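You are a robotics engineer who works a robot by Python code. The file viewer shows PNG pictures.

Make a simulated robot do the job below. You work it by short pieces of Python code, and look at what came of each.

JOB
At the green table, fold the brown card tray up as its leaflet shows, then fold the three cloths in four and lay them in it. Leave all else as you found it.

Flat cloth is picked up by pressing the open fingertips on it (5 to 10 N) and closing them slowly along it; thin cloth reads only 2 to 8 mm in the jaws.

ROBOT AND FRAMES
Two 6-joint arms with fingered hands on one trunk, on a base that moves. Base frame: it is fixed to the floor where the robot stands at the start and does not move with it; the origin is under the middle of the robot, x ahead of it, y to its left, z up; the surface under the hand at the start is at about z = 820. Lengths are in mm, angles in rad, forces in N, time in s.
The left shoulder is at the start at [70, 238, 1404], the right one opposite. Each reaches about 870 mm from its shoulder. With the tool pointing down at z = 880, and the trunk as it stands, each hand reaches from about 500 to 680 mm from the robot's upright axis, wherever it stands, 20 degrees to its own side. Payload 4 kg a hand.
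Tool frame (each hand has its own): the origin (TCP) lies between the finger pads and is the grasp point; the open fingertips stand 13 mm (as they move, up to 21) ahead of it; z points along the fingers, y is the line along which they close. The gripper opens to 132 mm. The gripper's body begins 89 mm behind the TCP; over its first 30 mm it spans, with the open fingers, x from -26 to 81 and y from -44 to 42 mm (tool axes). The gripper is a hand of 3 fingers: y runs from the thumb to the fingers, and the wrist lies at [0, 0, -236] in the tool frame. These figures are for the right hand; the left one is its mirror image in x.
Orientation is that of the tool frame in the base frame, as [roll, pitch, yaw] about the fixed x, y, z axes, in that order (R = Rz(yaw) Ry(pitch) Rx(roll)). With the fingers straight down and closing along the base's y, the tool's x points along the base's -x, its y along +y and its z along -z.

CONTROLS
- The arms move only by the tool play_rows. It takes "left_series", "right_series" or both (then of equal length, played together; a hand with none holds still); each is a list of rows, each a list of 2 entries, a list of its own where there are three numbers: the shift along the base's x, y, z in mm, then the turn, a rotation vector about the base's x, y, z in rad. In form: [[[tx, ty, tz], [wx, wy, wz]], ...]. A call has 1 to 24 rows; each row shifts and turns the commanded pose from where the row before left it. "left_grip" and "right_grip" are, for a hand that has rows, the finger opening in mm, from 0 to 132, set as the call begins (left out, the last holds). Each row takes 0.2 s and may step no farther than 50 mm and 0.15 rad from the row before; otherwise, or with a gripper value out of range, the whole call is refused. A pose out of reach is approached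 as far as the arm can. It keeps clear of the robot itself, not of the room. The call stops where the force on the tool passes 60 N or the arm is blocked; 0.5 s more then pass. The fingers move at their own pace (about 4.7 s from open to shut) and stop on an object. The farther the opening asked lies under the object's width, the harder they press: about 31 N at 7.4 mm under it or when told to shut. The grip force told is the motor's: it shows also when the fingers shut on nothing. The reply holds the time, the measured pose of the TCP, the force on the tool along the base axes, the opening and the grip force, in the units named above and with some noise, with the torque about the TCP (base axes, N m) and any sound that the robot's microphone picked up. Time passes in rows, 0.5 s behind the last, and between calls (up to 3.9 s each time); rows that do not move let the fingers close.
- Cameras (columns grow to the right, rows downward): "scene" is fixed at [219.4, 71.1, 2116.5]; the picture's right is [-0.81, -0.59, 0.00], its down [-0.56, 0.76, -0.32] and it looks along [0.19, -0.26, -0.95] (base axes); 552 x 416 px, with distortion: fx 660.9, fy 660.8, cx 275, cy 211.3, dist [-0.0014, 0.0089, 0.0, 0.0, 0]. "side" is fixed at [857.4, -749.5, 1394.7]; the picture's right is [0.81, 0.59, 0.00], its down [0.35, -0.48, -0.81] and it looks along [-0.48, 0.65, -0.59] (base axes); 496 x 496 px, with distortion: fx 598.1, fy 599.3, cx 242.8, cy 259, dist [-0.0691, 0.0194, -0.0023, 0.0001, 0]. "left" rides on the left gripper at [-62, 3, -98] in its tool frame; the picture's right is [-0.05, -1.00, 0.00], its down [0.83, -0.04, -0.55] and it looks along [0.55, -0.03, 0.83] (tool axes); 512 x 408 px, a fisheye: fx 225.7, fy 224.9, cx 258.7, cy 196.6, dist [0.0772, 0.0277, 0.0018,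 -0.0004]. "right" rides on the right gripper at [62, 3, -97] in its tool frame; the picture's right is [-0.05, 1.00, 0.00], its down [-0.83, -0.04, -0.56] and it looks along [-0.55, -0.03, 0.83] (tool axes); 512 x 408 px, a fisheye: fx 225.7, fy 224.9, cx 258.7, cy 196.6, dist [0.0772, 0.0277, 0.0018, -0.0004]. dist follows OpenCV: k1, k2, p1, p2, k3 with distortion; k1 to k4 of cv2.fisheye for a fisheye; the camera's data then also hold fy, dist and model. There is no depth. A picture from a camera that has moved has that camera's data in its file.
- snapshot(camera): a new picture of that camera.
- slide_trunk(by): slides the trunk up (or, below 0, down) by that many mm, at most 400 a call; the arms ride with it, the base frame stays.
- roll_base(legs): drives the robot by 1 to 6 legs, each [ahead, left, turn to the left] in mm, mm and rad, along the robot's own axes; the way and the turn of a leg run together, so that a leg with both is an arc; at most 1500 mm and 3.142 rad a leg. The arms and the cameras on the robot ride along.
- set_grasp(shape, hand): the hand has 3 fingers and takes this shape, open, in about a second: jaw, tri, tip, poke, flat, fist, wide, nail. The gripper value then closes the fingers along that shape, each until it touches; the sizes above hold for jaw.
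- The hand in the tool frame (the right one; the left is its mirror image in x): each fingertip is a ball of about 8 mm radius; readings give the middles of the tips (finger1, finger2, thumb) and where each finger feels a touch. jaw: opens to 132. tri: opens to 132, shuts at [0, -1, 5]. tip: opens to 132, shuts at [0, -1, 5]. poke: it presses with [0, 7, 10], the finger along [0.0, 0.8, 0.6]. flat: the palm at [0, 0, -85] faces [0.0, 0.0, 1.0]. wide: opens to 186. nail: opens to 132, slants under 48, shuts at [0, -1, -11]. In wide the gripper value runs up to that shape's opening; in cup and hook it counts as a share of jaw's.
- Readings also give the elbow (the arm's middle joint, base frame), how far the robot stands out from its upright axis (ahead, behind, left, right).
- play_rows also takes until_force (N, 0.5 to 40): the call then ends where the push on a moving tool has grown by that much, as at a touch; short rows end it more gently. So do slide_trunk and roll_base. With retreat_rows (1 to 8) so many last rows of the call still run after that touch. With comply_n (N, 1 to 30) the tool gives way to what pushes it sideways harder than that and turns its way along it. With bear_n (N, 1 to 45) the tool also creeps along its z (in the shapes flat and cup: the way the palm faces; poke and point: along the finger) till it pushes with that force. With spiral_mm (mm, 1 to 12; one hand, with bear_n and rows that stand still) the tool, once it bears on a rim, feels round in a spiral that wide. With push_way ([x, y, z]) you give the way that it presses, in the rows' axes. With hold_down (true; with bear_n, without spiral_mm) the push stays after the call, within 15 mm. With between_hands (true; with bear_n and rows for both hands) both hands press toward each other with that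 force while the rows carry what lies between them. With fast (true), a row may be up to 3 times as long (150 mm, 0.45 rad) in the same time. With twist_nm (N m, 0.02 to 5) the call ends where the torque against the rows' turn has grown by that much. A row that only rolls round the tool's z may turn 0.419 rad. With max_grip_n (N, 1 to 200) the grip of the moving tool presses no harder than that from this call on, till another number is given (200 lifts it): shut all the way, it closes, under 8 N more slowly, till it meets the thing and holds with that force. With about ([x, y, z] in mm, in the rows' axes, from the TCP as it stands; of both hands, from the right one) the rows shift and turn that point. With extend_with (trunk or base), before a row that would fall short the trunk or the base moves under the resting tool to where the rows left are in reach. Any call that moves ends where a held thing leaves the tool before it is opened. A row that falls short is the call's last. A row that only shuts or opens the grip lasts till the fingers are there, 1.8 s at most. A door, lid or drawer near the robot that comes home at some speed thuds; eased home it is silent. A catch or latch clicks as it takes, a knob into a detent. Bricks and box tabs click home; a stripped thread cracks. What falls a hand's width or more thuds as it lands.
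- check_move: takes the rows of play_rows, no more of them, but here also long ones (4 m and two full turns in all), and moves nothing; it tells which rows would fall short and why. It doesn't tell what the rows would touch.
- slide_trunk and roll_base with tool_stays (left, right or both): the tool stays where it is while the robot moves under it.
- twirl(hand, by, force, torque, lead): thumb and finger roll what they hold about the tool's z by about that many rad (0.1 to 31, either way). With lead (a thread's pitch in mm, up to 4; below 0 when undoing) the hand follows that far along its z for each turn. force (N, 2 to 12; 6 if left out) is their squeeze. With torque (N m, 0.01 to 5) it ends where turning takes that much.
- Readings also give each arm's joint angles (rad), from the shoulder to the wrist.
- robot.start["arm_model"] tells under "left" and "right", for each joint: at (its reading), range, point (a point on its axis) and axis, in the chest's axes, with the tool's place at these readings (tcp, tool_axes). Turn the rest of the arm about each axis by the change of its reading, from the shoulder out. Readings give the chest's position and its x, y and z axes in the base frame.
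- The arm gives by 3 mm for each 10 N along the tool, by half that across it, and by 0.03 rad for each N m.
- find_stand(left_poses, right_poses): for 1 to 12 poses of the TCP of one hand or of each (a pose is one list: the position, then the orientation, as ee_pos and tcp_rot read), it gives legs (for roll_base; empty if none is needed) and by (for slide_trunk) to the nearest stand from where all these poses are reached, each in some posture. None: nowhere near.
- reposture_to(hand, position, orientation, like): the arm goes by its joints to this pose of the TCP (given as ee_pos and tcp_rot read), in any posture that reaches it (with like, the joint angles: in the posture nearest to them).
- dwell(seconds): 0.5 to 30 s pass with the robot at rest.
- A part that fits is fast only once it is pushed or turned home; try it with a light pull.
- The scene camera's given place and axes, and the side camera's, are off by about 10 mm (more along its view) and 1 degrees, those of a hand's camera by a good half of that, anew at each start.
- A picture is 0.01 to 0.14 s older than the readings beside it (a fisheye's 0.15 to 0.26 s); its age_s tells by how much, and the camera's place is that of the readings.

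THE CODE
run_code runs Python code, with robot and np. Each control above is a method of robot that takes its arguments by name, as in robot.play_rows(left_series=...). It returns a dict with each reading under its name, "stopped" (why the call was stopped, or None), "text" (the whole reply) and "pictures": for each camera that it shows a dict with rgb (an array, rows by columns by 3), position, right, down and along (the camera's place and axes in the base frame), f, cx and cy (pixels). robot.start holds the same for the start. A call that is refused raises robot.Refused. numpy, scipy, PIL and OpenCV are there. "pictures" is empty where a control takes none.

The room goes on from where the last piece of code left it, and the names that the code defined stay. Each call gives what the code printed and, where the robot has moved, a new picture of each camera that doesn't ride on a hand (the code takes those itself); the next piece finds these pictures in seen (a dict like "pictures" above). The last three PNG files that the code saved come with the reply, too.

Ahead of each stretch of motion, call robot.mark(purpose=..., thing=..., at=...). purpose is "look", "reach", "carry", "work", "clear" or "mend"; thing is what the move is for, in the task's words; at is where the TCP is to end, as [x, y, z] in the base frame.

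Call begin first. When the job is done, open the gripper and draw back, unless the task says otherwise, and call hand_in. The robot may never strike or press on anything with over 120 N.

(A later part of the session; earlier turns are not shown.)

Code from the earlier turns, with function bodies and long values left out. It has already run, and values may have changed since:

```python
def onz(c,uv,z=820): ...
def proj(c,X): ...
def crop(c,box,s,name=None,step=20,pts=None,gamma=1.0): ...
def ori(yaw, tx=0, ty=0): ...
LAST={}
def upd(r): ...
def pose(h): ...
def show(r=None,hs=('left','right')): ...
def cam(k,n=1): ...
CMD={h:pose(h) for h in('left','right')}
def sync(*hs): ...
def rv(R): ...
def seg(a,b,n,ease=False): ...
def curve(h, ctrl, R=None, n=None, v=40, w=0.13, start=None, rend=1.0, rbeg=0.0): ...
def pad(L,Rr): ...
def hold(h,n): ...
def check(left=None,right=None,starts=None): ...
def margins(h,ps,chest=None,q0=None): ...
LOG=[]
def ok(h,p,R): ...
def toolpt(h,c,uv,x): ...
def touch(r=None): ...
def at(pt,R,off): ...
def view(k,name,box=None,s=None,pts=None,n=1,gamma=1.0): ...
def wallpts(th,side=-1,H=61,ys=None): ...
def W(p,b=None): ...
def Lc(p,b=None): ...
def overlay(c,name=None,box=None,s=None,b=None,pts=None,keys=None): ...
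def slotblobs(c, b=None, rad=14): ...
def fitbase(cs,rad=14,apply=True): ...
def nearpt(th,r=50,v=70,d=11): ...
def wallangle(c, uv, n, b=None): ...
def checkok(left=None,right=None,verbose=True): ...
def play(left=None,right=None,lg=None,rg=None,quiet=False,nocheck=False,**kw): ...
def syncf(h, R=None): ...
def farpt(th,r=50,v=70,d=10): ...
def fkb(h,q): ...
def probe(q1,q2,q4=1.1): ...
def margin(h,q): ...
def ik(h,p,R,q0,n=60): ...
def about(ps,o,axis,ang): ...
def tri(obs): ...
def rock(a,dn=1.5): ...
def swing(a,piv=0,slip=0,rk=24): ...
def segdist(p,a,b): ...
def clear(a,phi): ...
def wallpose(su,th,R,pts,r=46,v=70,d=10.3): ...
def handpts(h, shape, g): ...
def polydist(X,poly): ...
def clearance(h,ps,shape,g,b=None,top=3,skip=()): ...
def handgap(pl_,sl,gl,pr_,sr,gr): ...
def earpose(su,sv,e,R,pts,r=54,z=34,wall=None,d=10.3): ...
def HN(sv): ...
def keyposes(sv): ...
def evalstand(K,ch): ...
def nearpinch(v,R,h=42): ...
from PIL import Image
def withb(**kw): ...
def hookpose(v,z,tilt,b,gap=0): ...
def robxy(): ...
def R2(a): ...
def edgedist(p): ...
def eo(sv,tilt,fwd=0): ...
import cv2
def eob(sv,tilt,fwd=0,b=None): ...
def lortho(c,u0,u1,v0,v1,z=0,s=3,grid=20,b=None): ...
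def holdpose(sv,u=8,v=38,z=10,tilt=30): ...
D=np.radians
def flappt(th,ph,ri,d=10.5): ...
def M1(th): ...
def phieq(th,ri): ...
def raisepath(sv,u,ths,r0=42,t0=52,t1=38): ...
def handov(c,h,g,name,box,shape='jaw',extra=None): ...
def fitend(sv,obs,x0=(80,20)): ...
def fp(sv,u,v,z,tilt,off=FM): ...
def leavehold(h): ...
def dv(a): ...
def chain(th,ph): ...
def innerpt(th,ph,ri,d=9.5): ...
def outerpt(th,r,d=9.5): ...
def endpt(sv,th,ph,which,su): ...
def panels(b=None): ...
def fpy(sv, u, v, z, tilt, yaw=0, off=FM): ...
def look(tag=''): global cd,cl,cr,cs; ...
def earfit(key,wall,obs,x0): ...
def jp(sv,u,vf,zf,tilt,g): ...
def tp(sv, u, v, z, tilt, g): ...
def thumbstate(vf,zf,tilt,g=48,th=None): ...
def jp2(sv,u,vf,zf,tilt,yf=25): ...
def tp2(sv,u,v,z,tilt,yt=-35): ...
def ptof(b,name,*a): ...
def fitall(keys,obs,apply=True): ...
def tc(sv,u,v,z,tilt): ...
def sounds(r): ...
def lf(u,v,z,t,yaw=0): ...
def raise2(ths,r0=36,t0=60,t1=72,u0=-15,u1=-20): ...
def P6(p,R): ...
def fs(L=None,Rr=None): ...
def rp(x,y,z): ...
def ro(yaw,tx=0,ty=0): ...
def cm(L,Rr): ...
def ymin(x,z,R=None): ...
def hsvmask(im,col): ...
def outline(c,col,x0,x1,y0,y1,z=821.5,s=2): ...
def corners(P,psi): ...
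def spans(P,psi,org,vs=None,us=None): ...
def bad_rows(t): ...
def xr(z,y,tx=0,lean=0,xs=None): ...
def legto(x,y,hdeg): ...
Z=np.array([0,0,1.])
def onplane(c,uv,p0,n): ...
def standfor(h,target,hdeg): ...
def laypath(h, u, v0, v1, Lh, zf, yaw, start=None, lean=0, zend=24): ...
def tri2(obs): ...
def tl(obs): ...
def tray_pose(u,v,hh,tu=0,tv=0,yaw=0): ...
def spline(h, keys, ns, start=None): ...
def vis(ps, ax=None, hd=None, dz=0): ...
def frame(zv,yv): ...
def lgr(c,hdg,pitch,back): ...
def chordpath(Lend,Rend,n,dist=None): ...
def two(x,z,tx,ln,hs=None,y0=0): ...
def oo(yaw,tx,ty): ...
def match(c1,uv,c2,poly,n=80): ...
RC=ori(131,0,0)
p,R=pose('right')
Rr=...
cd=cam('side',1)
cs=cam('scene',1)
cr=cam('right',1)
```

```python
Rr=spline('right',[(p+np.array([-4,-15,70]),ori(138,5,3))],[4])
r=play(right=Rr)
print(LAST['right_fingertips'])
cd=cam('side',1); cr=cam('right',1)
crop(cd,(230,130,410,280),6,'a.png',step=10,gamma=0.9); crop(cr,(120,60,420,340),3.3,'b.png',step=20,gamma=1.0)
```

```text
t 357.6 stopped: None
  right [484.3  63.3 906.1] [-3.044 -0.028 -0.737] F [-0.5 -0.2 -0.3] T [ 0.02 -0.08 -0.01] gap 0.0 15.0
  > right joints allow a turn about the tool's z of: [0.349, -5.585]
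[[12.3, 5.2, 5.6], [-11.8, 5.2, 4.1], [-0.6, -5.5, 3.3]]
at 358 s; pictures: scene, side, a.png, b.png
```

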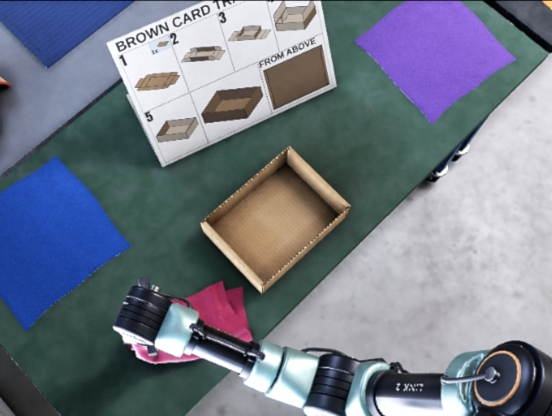

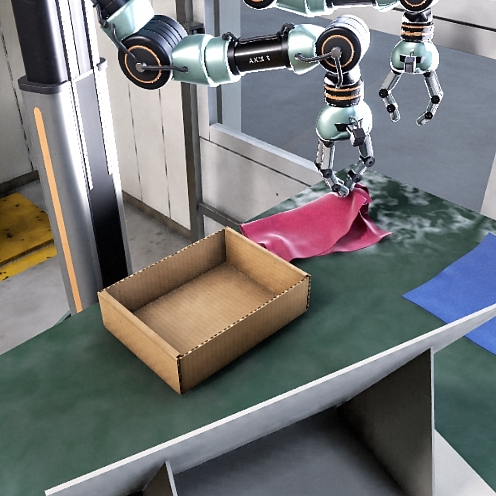

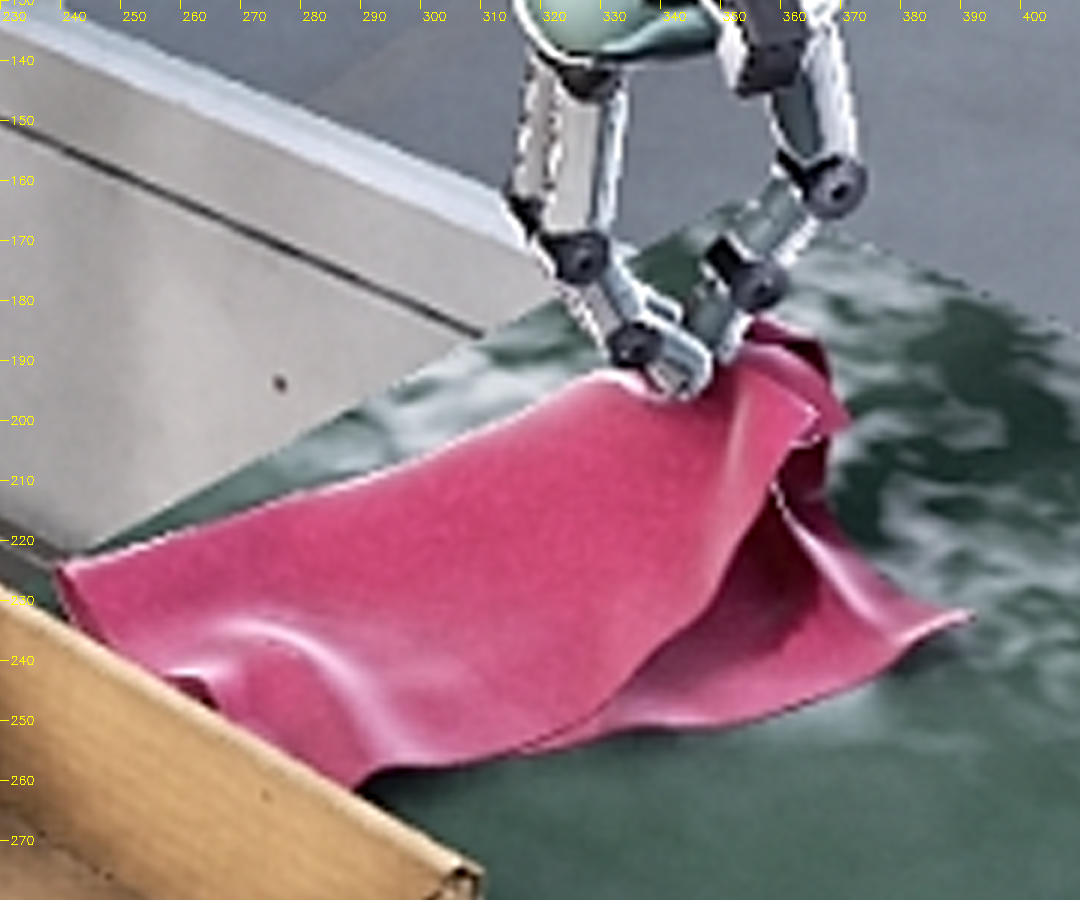

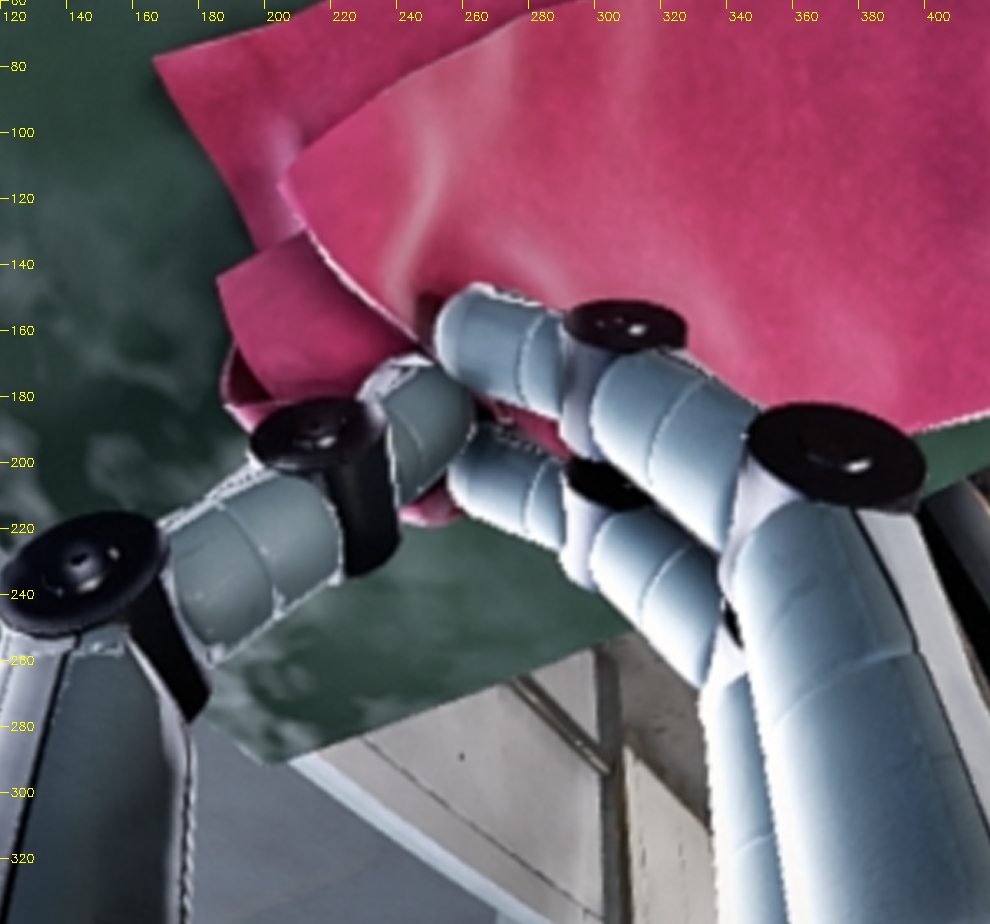

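```python
K=[(np.array([480,40,990.]),ori(150,12,10)),(np.array([485,15,1080.]),ori(170,24,22)),(np.array([490,10,1150.]),ori(185,30,32))]
Rr=spline('right',K,[4,4,4])
print(bad_rows(cm(None,Rr)))
print(bad_rows(cm(None,[vis(Rr[-1])])))
robot.mark(purpose='mend',thing='pink cloth: let it hang open, to take two corners flat',at=[490,10,1150])
r=play(right=Rr)
r=upd(robot.roll_base(legs=[legto(-117,135,-5)],tool_stays='right')); LOG.append(r['text']); show(r); print(robxy(),np.degrees(robxy()[1])); sync()
```

```text
{'left': ([], ''), 'right': ([], '')}
{'left': ([], ''), 'right': ([1], "the arm would meet the robot's body")}
t 360.6 stopped: None
  right [ 489.     9.  1151.2] [-2.616 -0.496 -0.051] F [-0.9 -0.4 -0.5] T [ 0.08 -0.13 -0.05] gap 0.0 15.3
  > right joints allow a turn about the tool's z of: [0.873, -5.061]
t 363.9 stopped: None
  left [524.8 211.  926. ] [3.072 0.073 1.47 ] F [ 0.3 -0.2  0.4] T [ 0.02  0.06 -0.01] gap 37.7 0.1
  right [ 489.3    7.2 1150.8] [-2.623 -0.503 -0.052] F [-0.8 -0.1 -0.4] T [ 0.03 -0.12 -0.06] gap 0.0 15.0
(array([-114.5,  135.1]), -0.096) -5.500394833255903
at 364 s; pictures: scene, side
```

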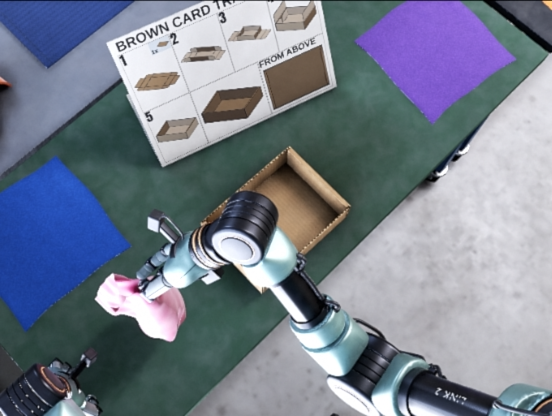

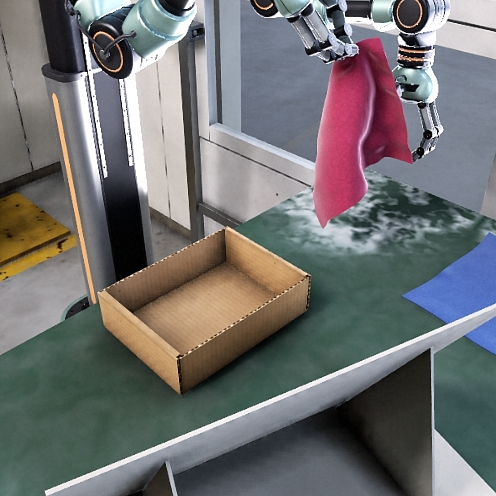

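```python
cd=cam('side',1); cs=cam('scene',1); cr=cam('right',1); cl=cam('left',1)
crop(cd,(270,20,430,260),4.2,'a.png',step=10,gamma=0.9); crop(cs,(90,230,250,390),6,'b.png',step=10,gamma=1.2)
Image.fromarray(np.hstack([crop(cl,(100,0,420,260),2,step=20),crop(cr,(100,80,420,340),2,step=20,gamma=1.2)])).save('c.png')
```

```text
at 366 s; pictures: a.png, b.png, c.png
```

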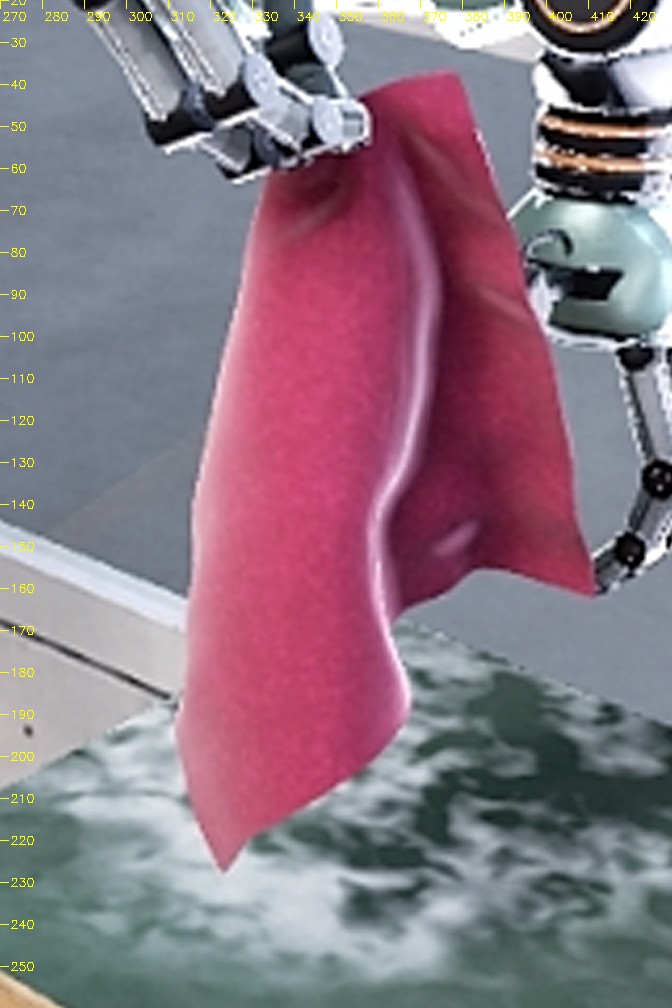

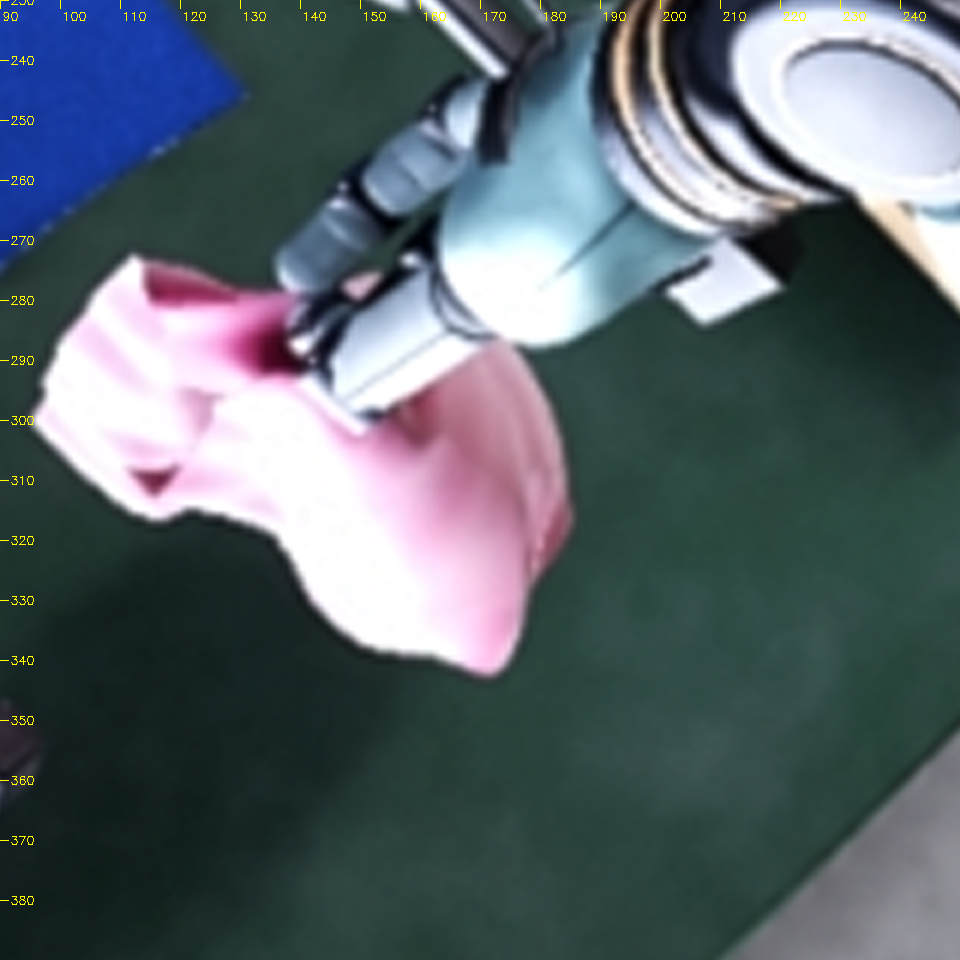

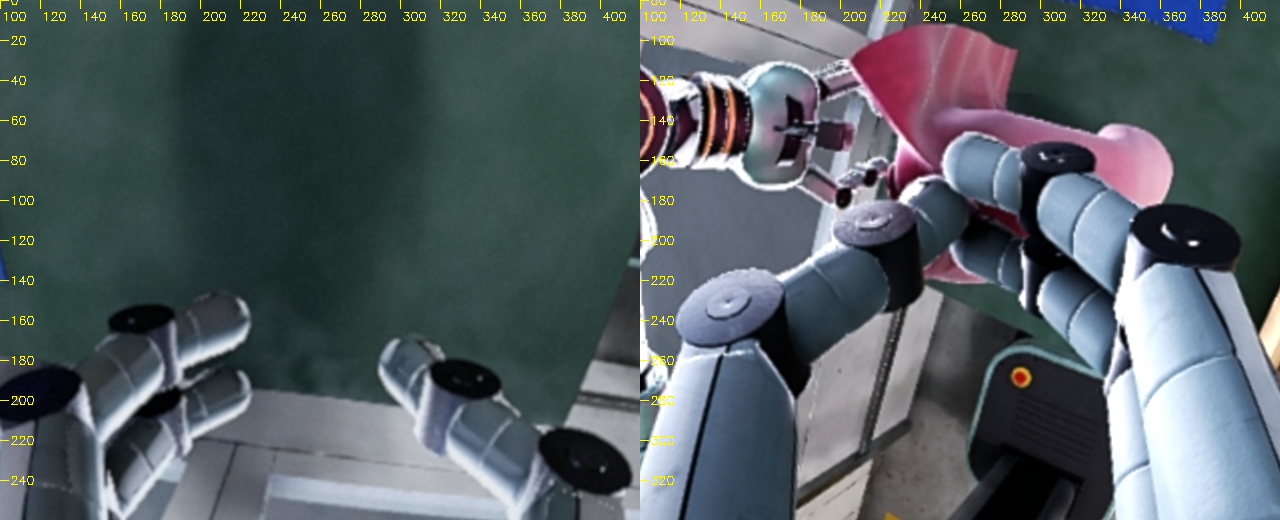

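```python
print('far corner',tri2([(cd,(411.3,162)),(cr,(288.5,104.5)),(cs,(112,272.5))]))
print('top of that edge',tri2([(cd,(378.5,37)),(cr,(205.5,108)),(cs,(95.5,300))]))
print('lowest',tri2([(cd,(323.5,227.5)),(cs,(185,316.5))]))
print('bottom edge',tri2([(cd,(383,155.5)),(cr,(283,132))]))
crop(cr,(190,80,330,230),7,'a.png',step=10); crop(cs,(88,262,150,325),14,'b.png',step=5,gamma=4)
```

```text
far corner (array([590.,  42., 998.]), [array([-6.2, -4.4]), array([15.8, -7. ]), array([-6.7,  8.5])])
top of that edge (array([ 526.,   64., 1153.]), [array([7.2, 5. ]), array([-21.5,   6.3]), array([ 8.7, -4.7])])
lowest (array([475.,   4., 849.]), [array([-4. ,  0.3]), array([-3.5, -0.3])])
bottom edge (array([547.,  69., 979.]), [array([ 1.9, -0.6]), array([1.2, 2.2])])
at 366 s; pictures: a.png, b.png
```

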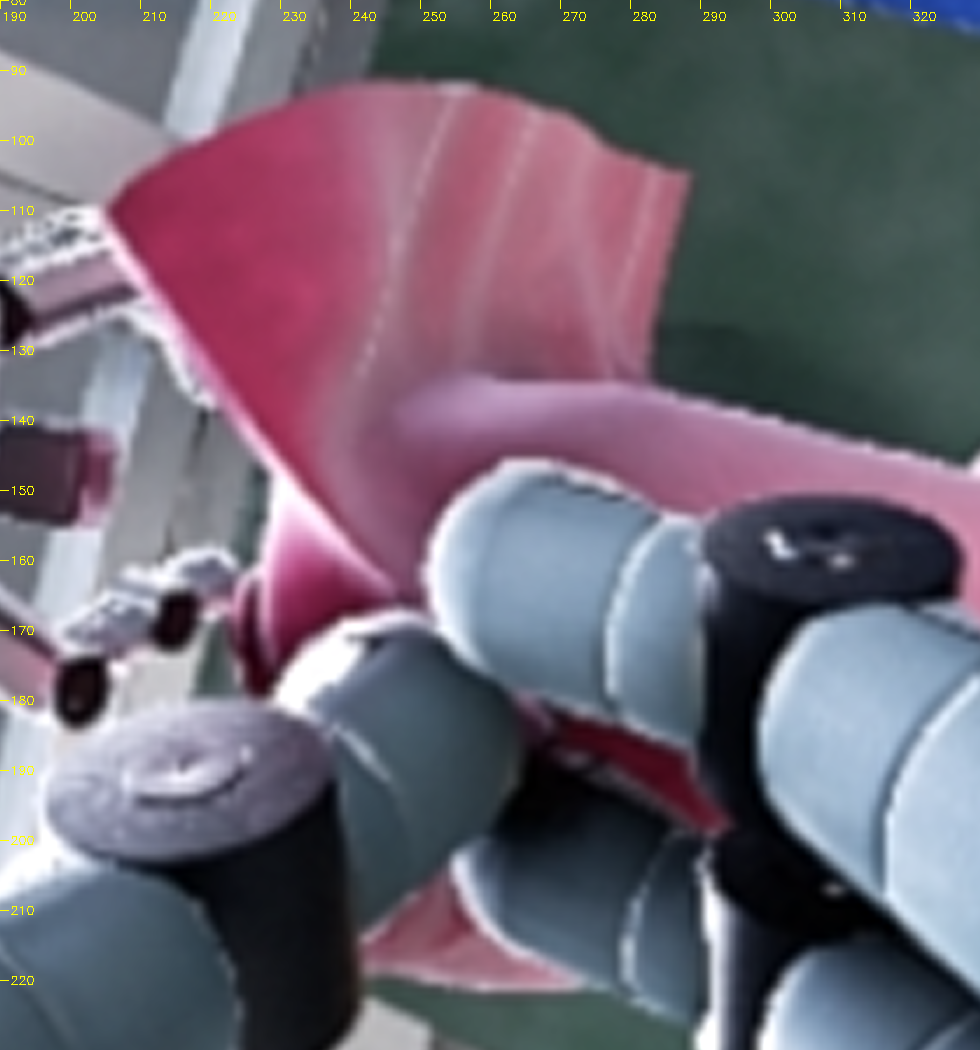

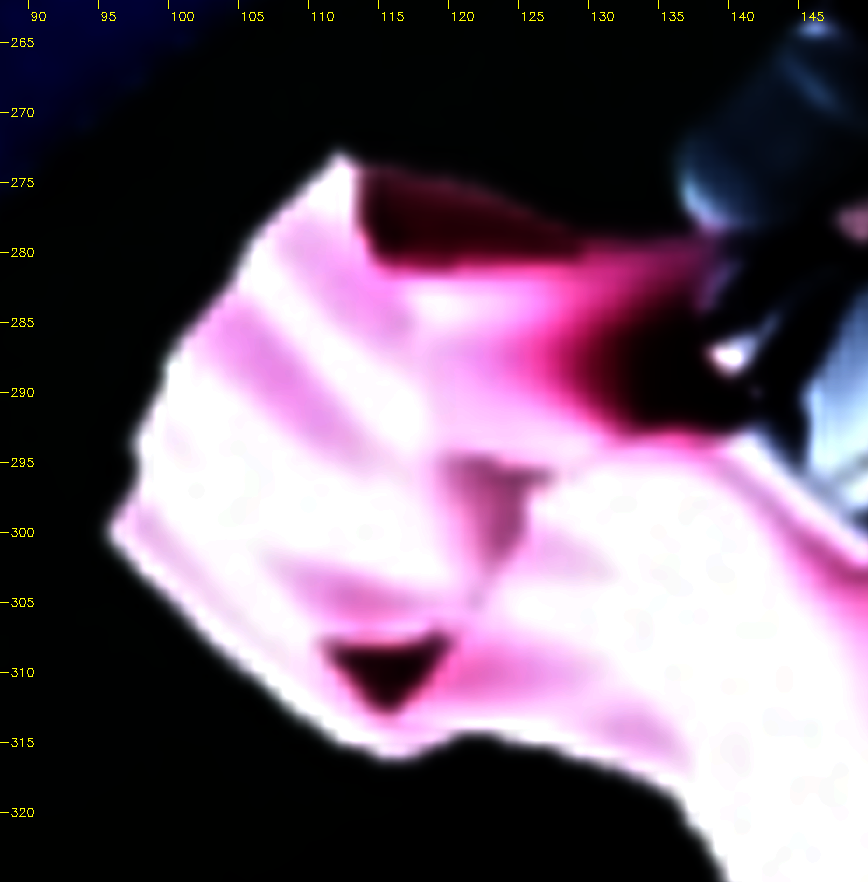

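```python
print('far corner',tri2([(cd,(411.3,162)),(cr,(288.5,104.5))]))
print('top of that edge',tri2([(cd,(378.5,37)),(cr,(205.5,108)),(cs,(112,272.5))]))
X=tri([(cd,(411.3,162)),(cr,(288.5,104.5))]); print(proj(cs,X[None]))
for z in (1000,1030,1060,1090,1120):
    q=onz(cs,(95.7,300),z).ravel(); print(z,np.round(q),np.round(proj(cd,q[None])),np.round(proj(cr,q[None])))
for uv in [(400,120),(392,80)]:
    print(match(cd,uv,cr,[(288.5,104.5),(275,101),(262,94),(245,91),(225,97),(205.5,108)]))
print(pose('left')[0])
```

```text
far corner (array([589.,  70., 978.]), [array([-1.3,  0.5]), array([-0.8, -1.3])])
top of that edge (array([ 529.,   31., 1169.]), [array([ 0.5, -0.7]), array([ 1.7, -8.8]), array([2.6, 2.2])])
[[ 97.724 296.656]]
1000 [ 581.   77. 1000.] [[409. 147.]] [[276. 104.]]
1030 [ 571.   77. 1030.] [[406. 127.]] [[264. 104.]]
1060 [ 561.   77. 1060.] [[403. 107.]] [[249. 104.]]
1090 [ 552.   77. 1090.] [[400.  86.]] [[231. 104.]]
1120 [ 542.   76. 1120.] [[397.  65.]] [[207. 105.]]
(array([ 568.,   55., 1048.]), np.float64(0.0), array([275., 101.]))
(array([ 553.,   40., 1110.]), np.float64(0.0), array([257.,  93.]))
[524.8 211.  926. ]
at 366 s; pictures: none, as the robot has not moved
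```

```python
prP=(np.array([535,10,1160.]),ori(288,24,34))
hdg=D(-75); c=np.array([448,90,1000.])
pre=lgr(c,hdg,15,70)
# turn about the tool's own axis, the lean changing little
n=16; Rr=[]
for i in range(1,n+1):
    t=i/n; s=t*t*(3-2*t)*0.5+0.5*t
    Rr.append((CMD['right'][0]*(1-s)+prP[0]*s,ori(185+103*s,30-6*s,32+2*s)))
L=curve('left',[CMD['left'][0]+np.array([-30,25,40]),pre[0]],pre[1],n=11)
print(checkok(L+[lgr(c,hdg,15,-10)],Rr))
L,Rr,_=pad(L,Rr)
print([handgap(a,'jaw',40,b,'jaw',0)[0] for a,b in zip(L,Rr)])
robot.mark(purpose='mend',thing='pink cloth: take a hanging corner flat with the left hand',at=[float(v) for v in c])
r=play(left=L,right=Rr)
```

```text
True
[157.5, 161.6, 166.6, 172.4, 177.8, 183.6, 190.1, 197.2, 193.5, 186.1, 179.8, 181.2, 182.7, 184.0, 185.2, 186.2]
t 369.9 stopped: None
  left [ 430.   155.7 1017.8] [3.131 1.302 1.826] F [ 0.3 -0.5 -0.1] T [-0.03  0.01 -0.05] gap 37.7 0.0
  right [ 535.2   10.3 1159.8] [ 2.578 -0.405  2.002] F [-0.7  0.  -0.5] T [ 0.03 -0.09 -0.08] gap 0.0 14.7
  > left joints allow a turn about the tool's z of: [3.142, -2.618]
  > right joints allow a turn about the tool's z of: [2.967, -2.793]
at 370 s; pictures: scene, side
```

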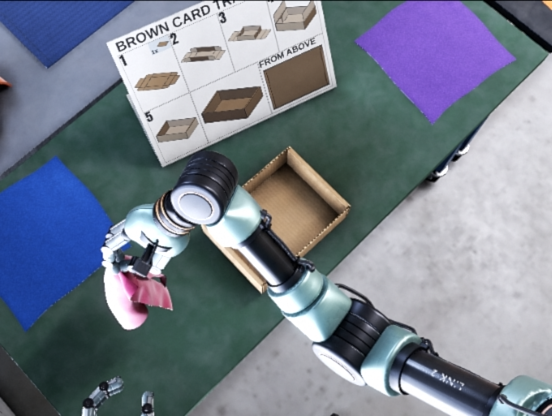

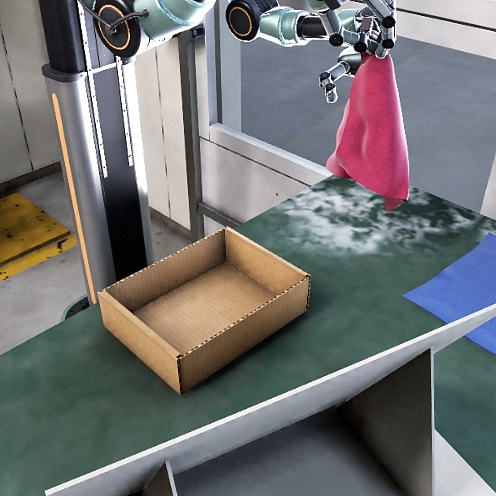

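```python
def settle(k='scene',n=6):
    a=cam(k,1)
    for i in range(n):
        b=cam(k,1); d=np.abs(cv2.GaussianBlur(a['rgb'].astype(np.float32),(0,0),1.5)-cv2.GaussianBlur(b['rgb'].astype(np.float32),(0,0),1.5)).max(); a=b
        if d<25: break
    return i,d
print(settle())
cd=cam('side',1); cs=cam('scene',1); cr=cam('right',1); cl=cam('left',1)
crop(cd,(270,20,450,260),4,'a.png',step=10,gamma=0.9); crop(cl,(100,0,420,300),3.2,'b.png',step=20)
Image.fromarray(np.hstack([crop(cs,(80,230,230,400),4,step=10,gamma=1.3),crop(cr,(120,20,360,292),2.5,step=20,gamma=1.3)])).save('c.png')
```

```text
(5, np.float32(37.931206))
at 372 s; pictures: a.png, b.png, c.png
```

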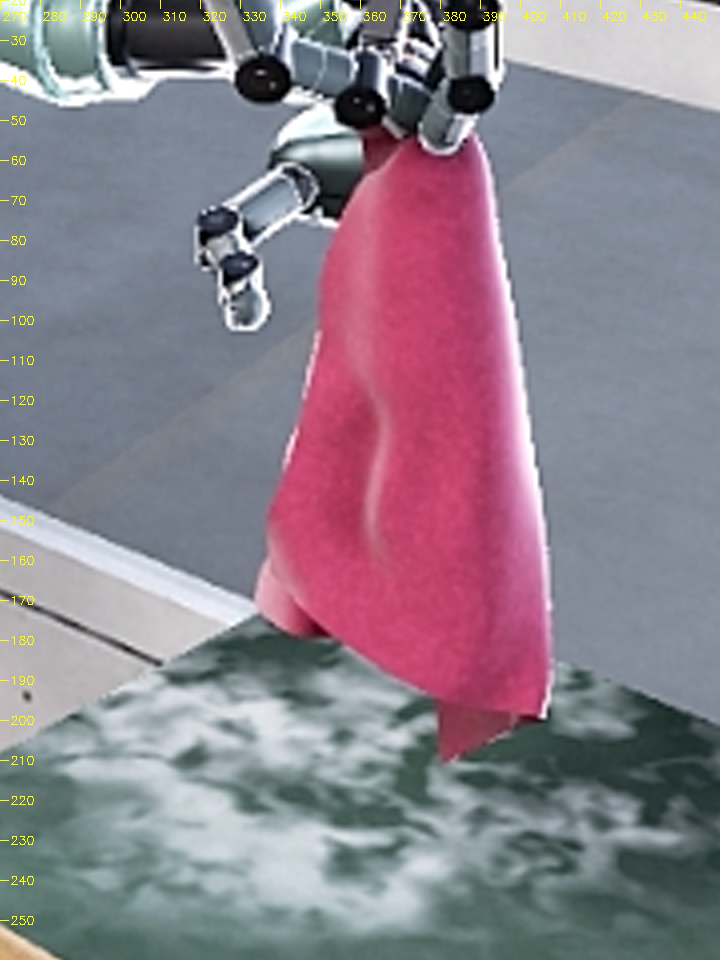

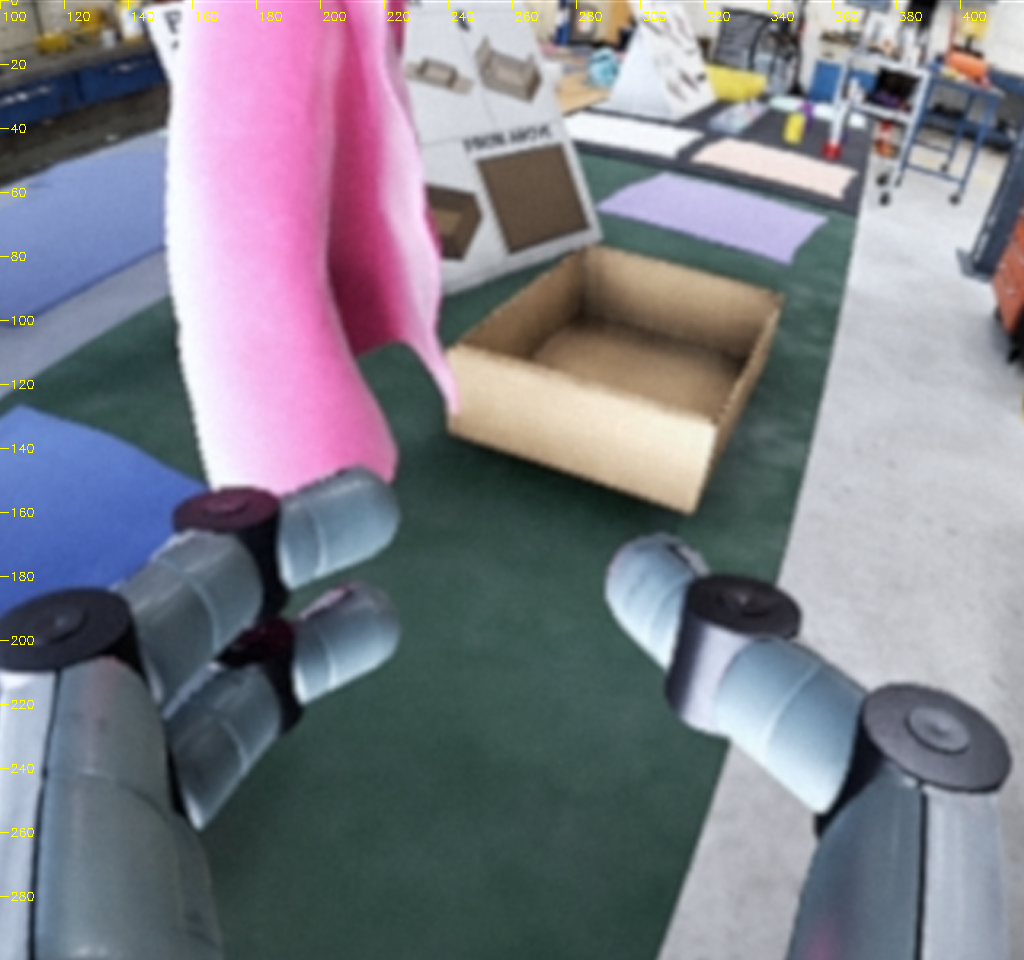

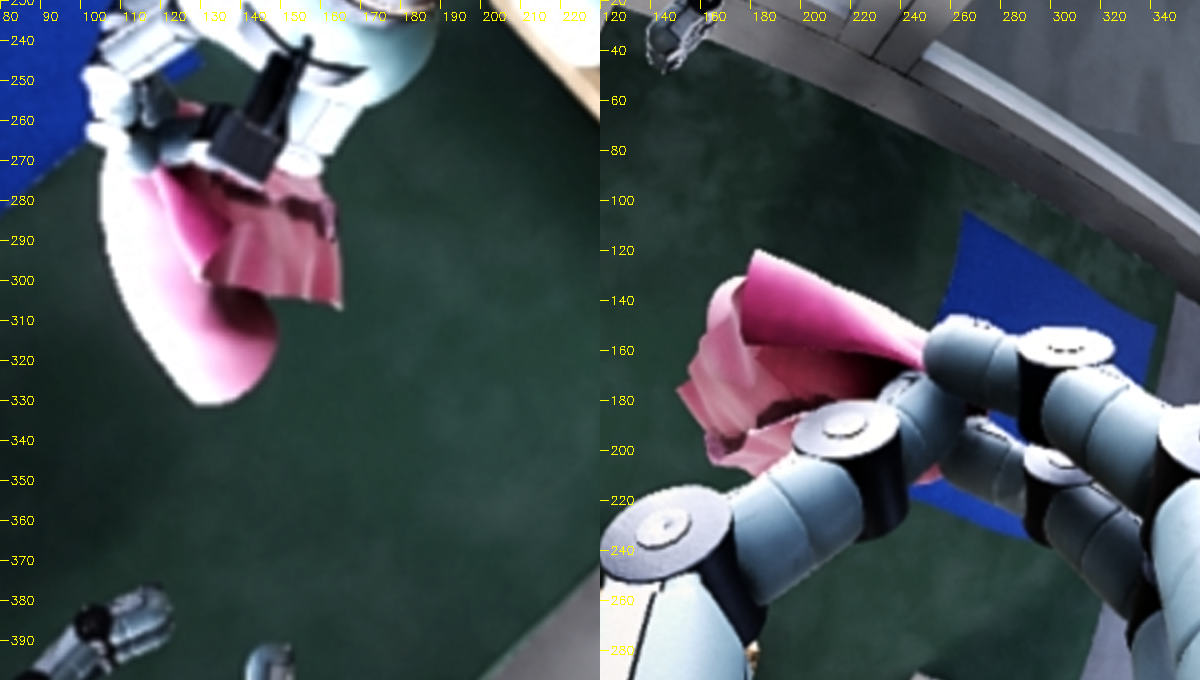

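```python
cd=cam('side',1); cs=cam('scene',1); cr=cam('right',1); cl=cam('left',1)
crop(cl,(180,0,280,160),6,'a.png',step=10,gamma=1.5); crop(cs,(115,255,185,335),12,'b.png',step=5); crop(cr,(135,105,255,225),8,'c.png',step=10)
print(tri2([(cl,(243,130)),(cs,(165.5,307.5)),(cr,(151,175))]))
```

```text
(array([488.,  13., 954.]), [array([-0.4,  0.2]), array([ 0.2, -0.9]), array([-0.7, -0.9])])
at 372 s; pictures: a.png, b.png, c.png
```

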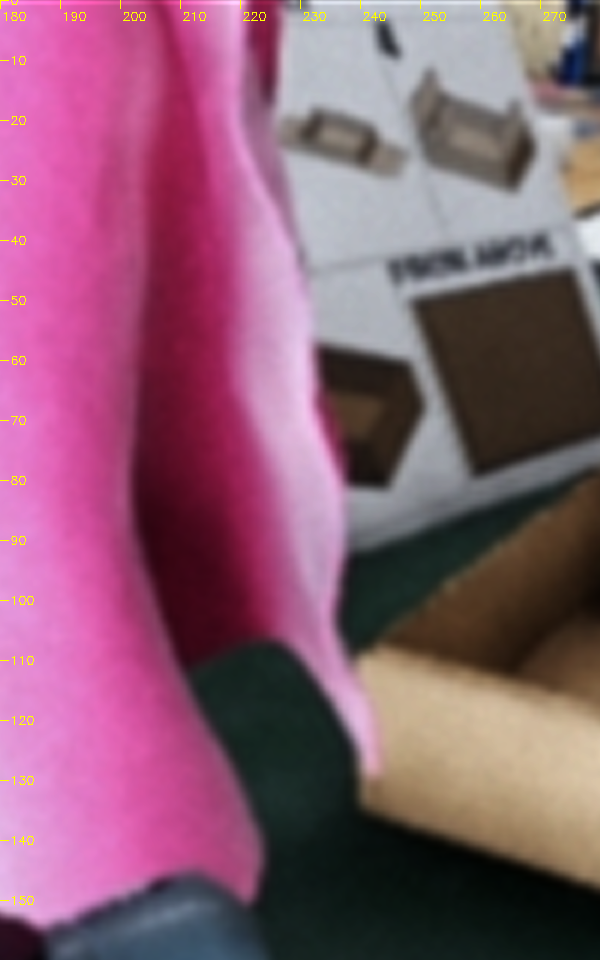

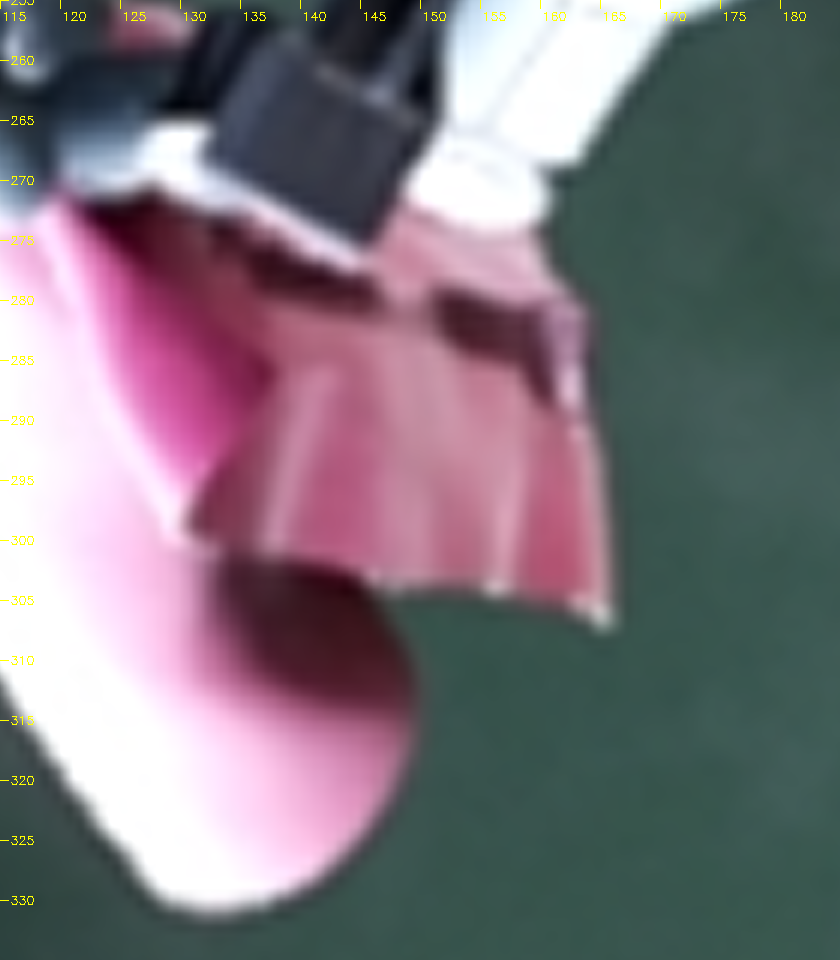

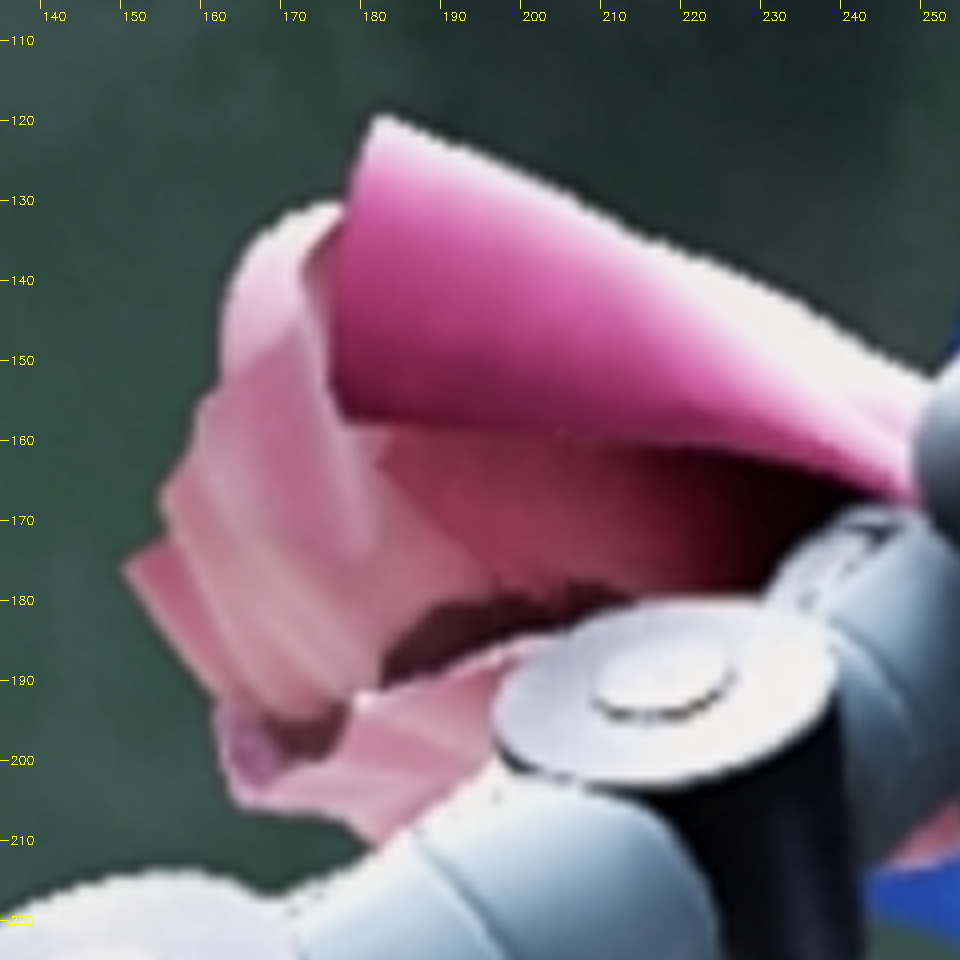

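```python
C=tri([(cl,(243,130)),(cs,(165.5,307.5)),(cr,(151,175))])
be=[(165.5,307.5),(165,297),(163,288),(164,281),(160,275)]
fe=[(165.5,307.5),(156,304.5),(146,303.5),(137,302),(130,299.5)]
for uv in [(236,117),(231,110),(225,106.5)]: print('bottom',uv,match(cl,uv,cs,be))
for uv in [(241,115),(236.5,102),(237,85),(232,68)]: print('free',uv,match(cl,uv,cs,fe))
for uv in [(156,168),(160,157),(173,140)]: print('free r',uv,match(cr,uv,cs,fe))
fl=[(149,310),(149,317),(145,325),(135,330.5),(127,329),(120,322)]
for uv in [(223,143),(221,151),(188,153)]: print('flute',uv,match(cl,uv,cs,fl))
```

```text
bottom (236, 117) (array([502.,  -3., 961.]), np.float64(0.0), array([164., 294.]))
bottom (231, 110) (array([512., -14., 964.]), np.float64(0.0), array([163., 285.]))
bottom (225, 106.5) (array([525., -24., 962.]), np.float64(0.0), array([162., 277.]))
free (241, 115) (array([488.,  18., 977.]), np.float64(0.0), array([162., 306.]))
free (236.5, 102) (array([492.,  21., 994.]), np.float64(0.0), array([157., 305.]))
free (237, 85) (array([ 490.,   23., 1015.]), np.float64(0.0), array([155., 304.]))
free (232, 68) (array([ 493.,   29., 1034.]), np.float64(0.0), array([150., 304.]))
free r (156, 168) (array([493.,  20., 985.]), np.float64(0.0), array([158., 305.]))
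free r (160, 157) (array([ 494.,   29., 1035.]), np.float64(0.0), array([149., 304.]))
free r (173, 140) (array([ 500.,   40., 1078.]), np.float64(0.1), array([137., 302.]))
flute (223, 143) (array([496.,  54., 960.]), np.float64(0.0), array([147., 322.]))
flute (221, 151) (array([505.,  42., 939.]), np.float64(0.0), array([149., 316.]))
flute (188, 153) (array([523.,  83., 963.]), np.float64(0.0), array([124., 326.]))
at 372 s; pictures: none, as the robot has not moved
```

```python
prP=(np.array([525,42,1175.]),ori(253,22,42))
n=8; Rr=[]
for i in range(1,n+1):
    t=i/n; s=t*t*(3-2*t)*0.7+0.3*t
    Rr.append((CMD['right'][0]*(1-s)+prP[0]*s,ori(288-35*s,24-2*s,34+8*s)))
hdg=D(-76); c=np.array([490,72,990.])
pre=lgr(c,hdg,10,85)
L=seg(CMD['left'],pre,8)
print(checkok(L+[lgr(c,hdg,10,-10)],Rr))
r=play(left=L,right=Rr)
```

```text
True
t 374.5 stopped: None
  left [ 469.3  153.4 1005.1] [-3.138  1.4    1.819] F [ 0.3 -0.5 -0.3] T [-0.06  0.   -0.05] gap 37.7 0.1
  right [ 525.2   41.6 1174.5] [ 3.018 -0.77   1.328] F [-0.6  0.1 -0.5] T [ 0.   -0.09 -0.07] gap 0.0 15.4
  > left joints allow a turn about the tool's z of: [2.967, -2.793]
  > right joints allow a turn about the tool's z of: [2.443, -3.491]
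at 375 s; pictures: scene, side
```

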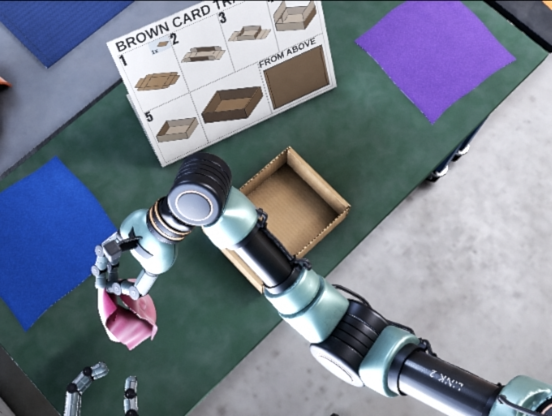

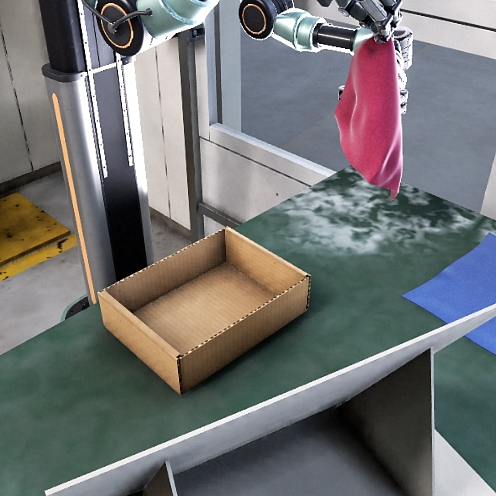

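```python
cd=cam('side',2)
cd=cam('side',1); cs=cam('scene',1); cr=cam('right',1); cl=cam('left',1)
crop(cl,(120,0,400,260),3.6,'a.png',step=20,gamma=1.2); crop(cs,(80,260,190,380),8,'b.png',step=10); crop(cr,(135,105,295,255),6,'c.png',step=10)
```

```text
at 376 s; pictures: a.png, b.png, c.png
```

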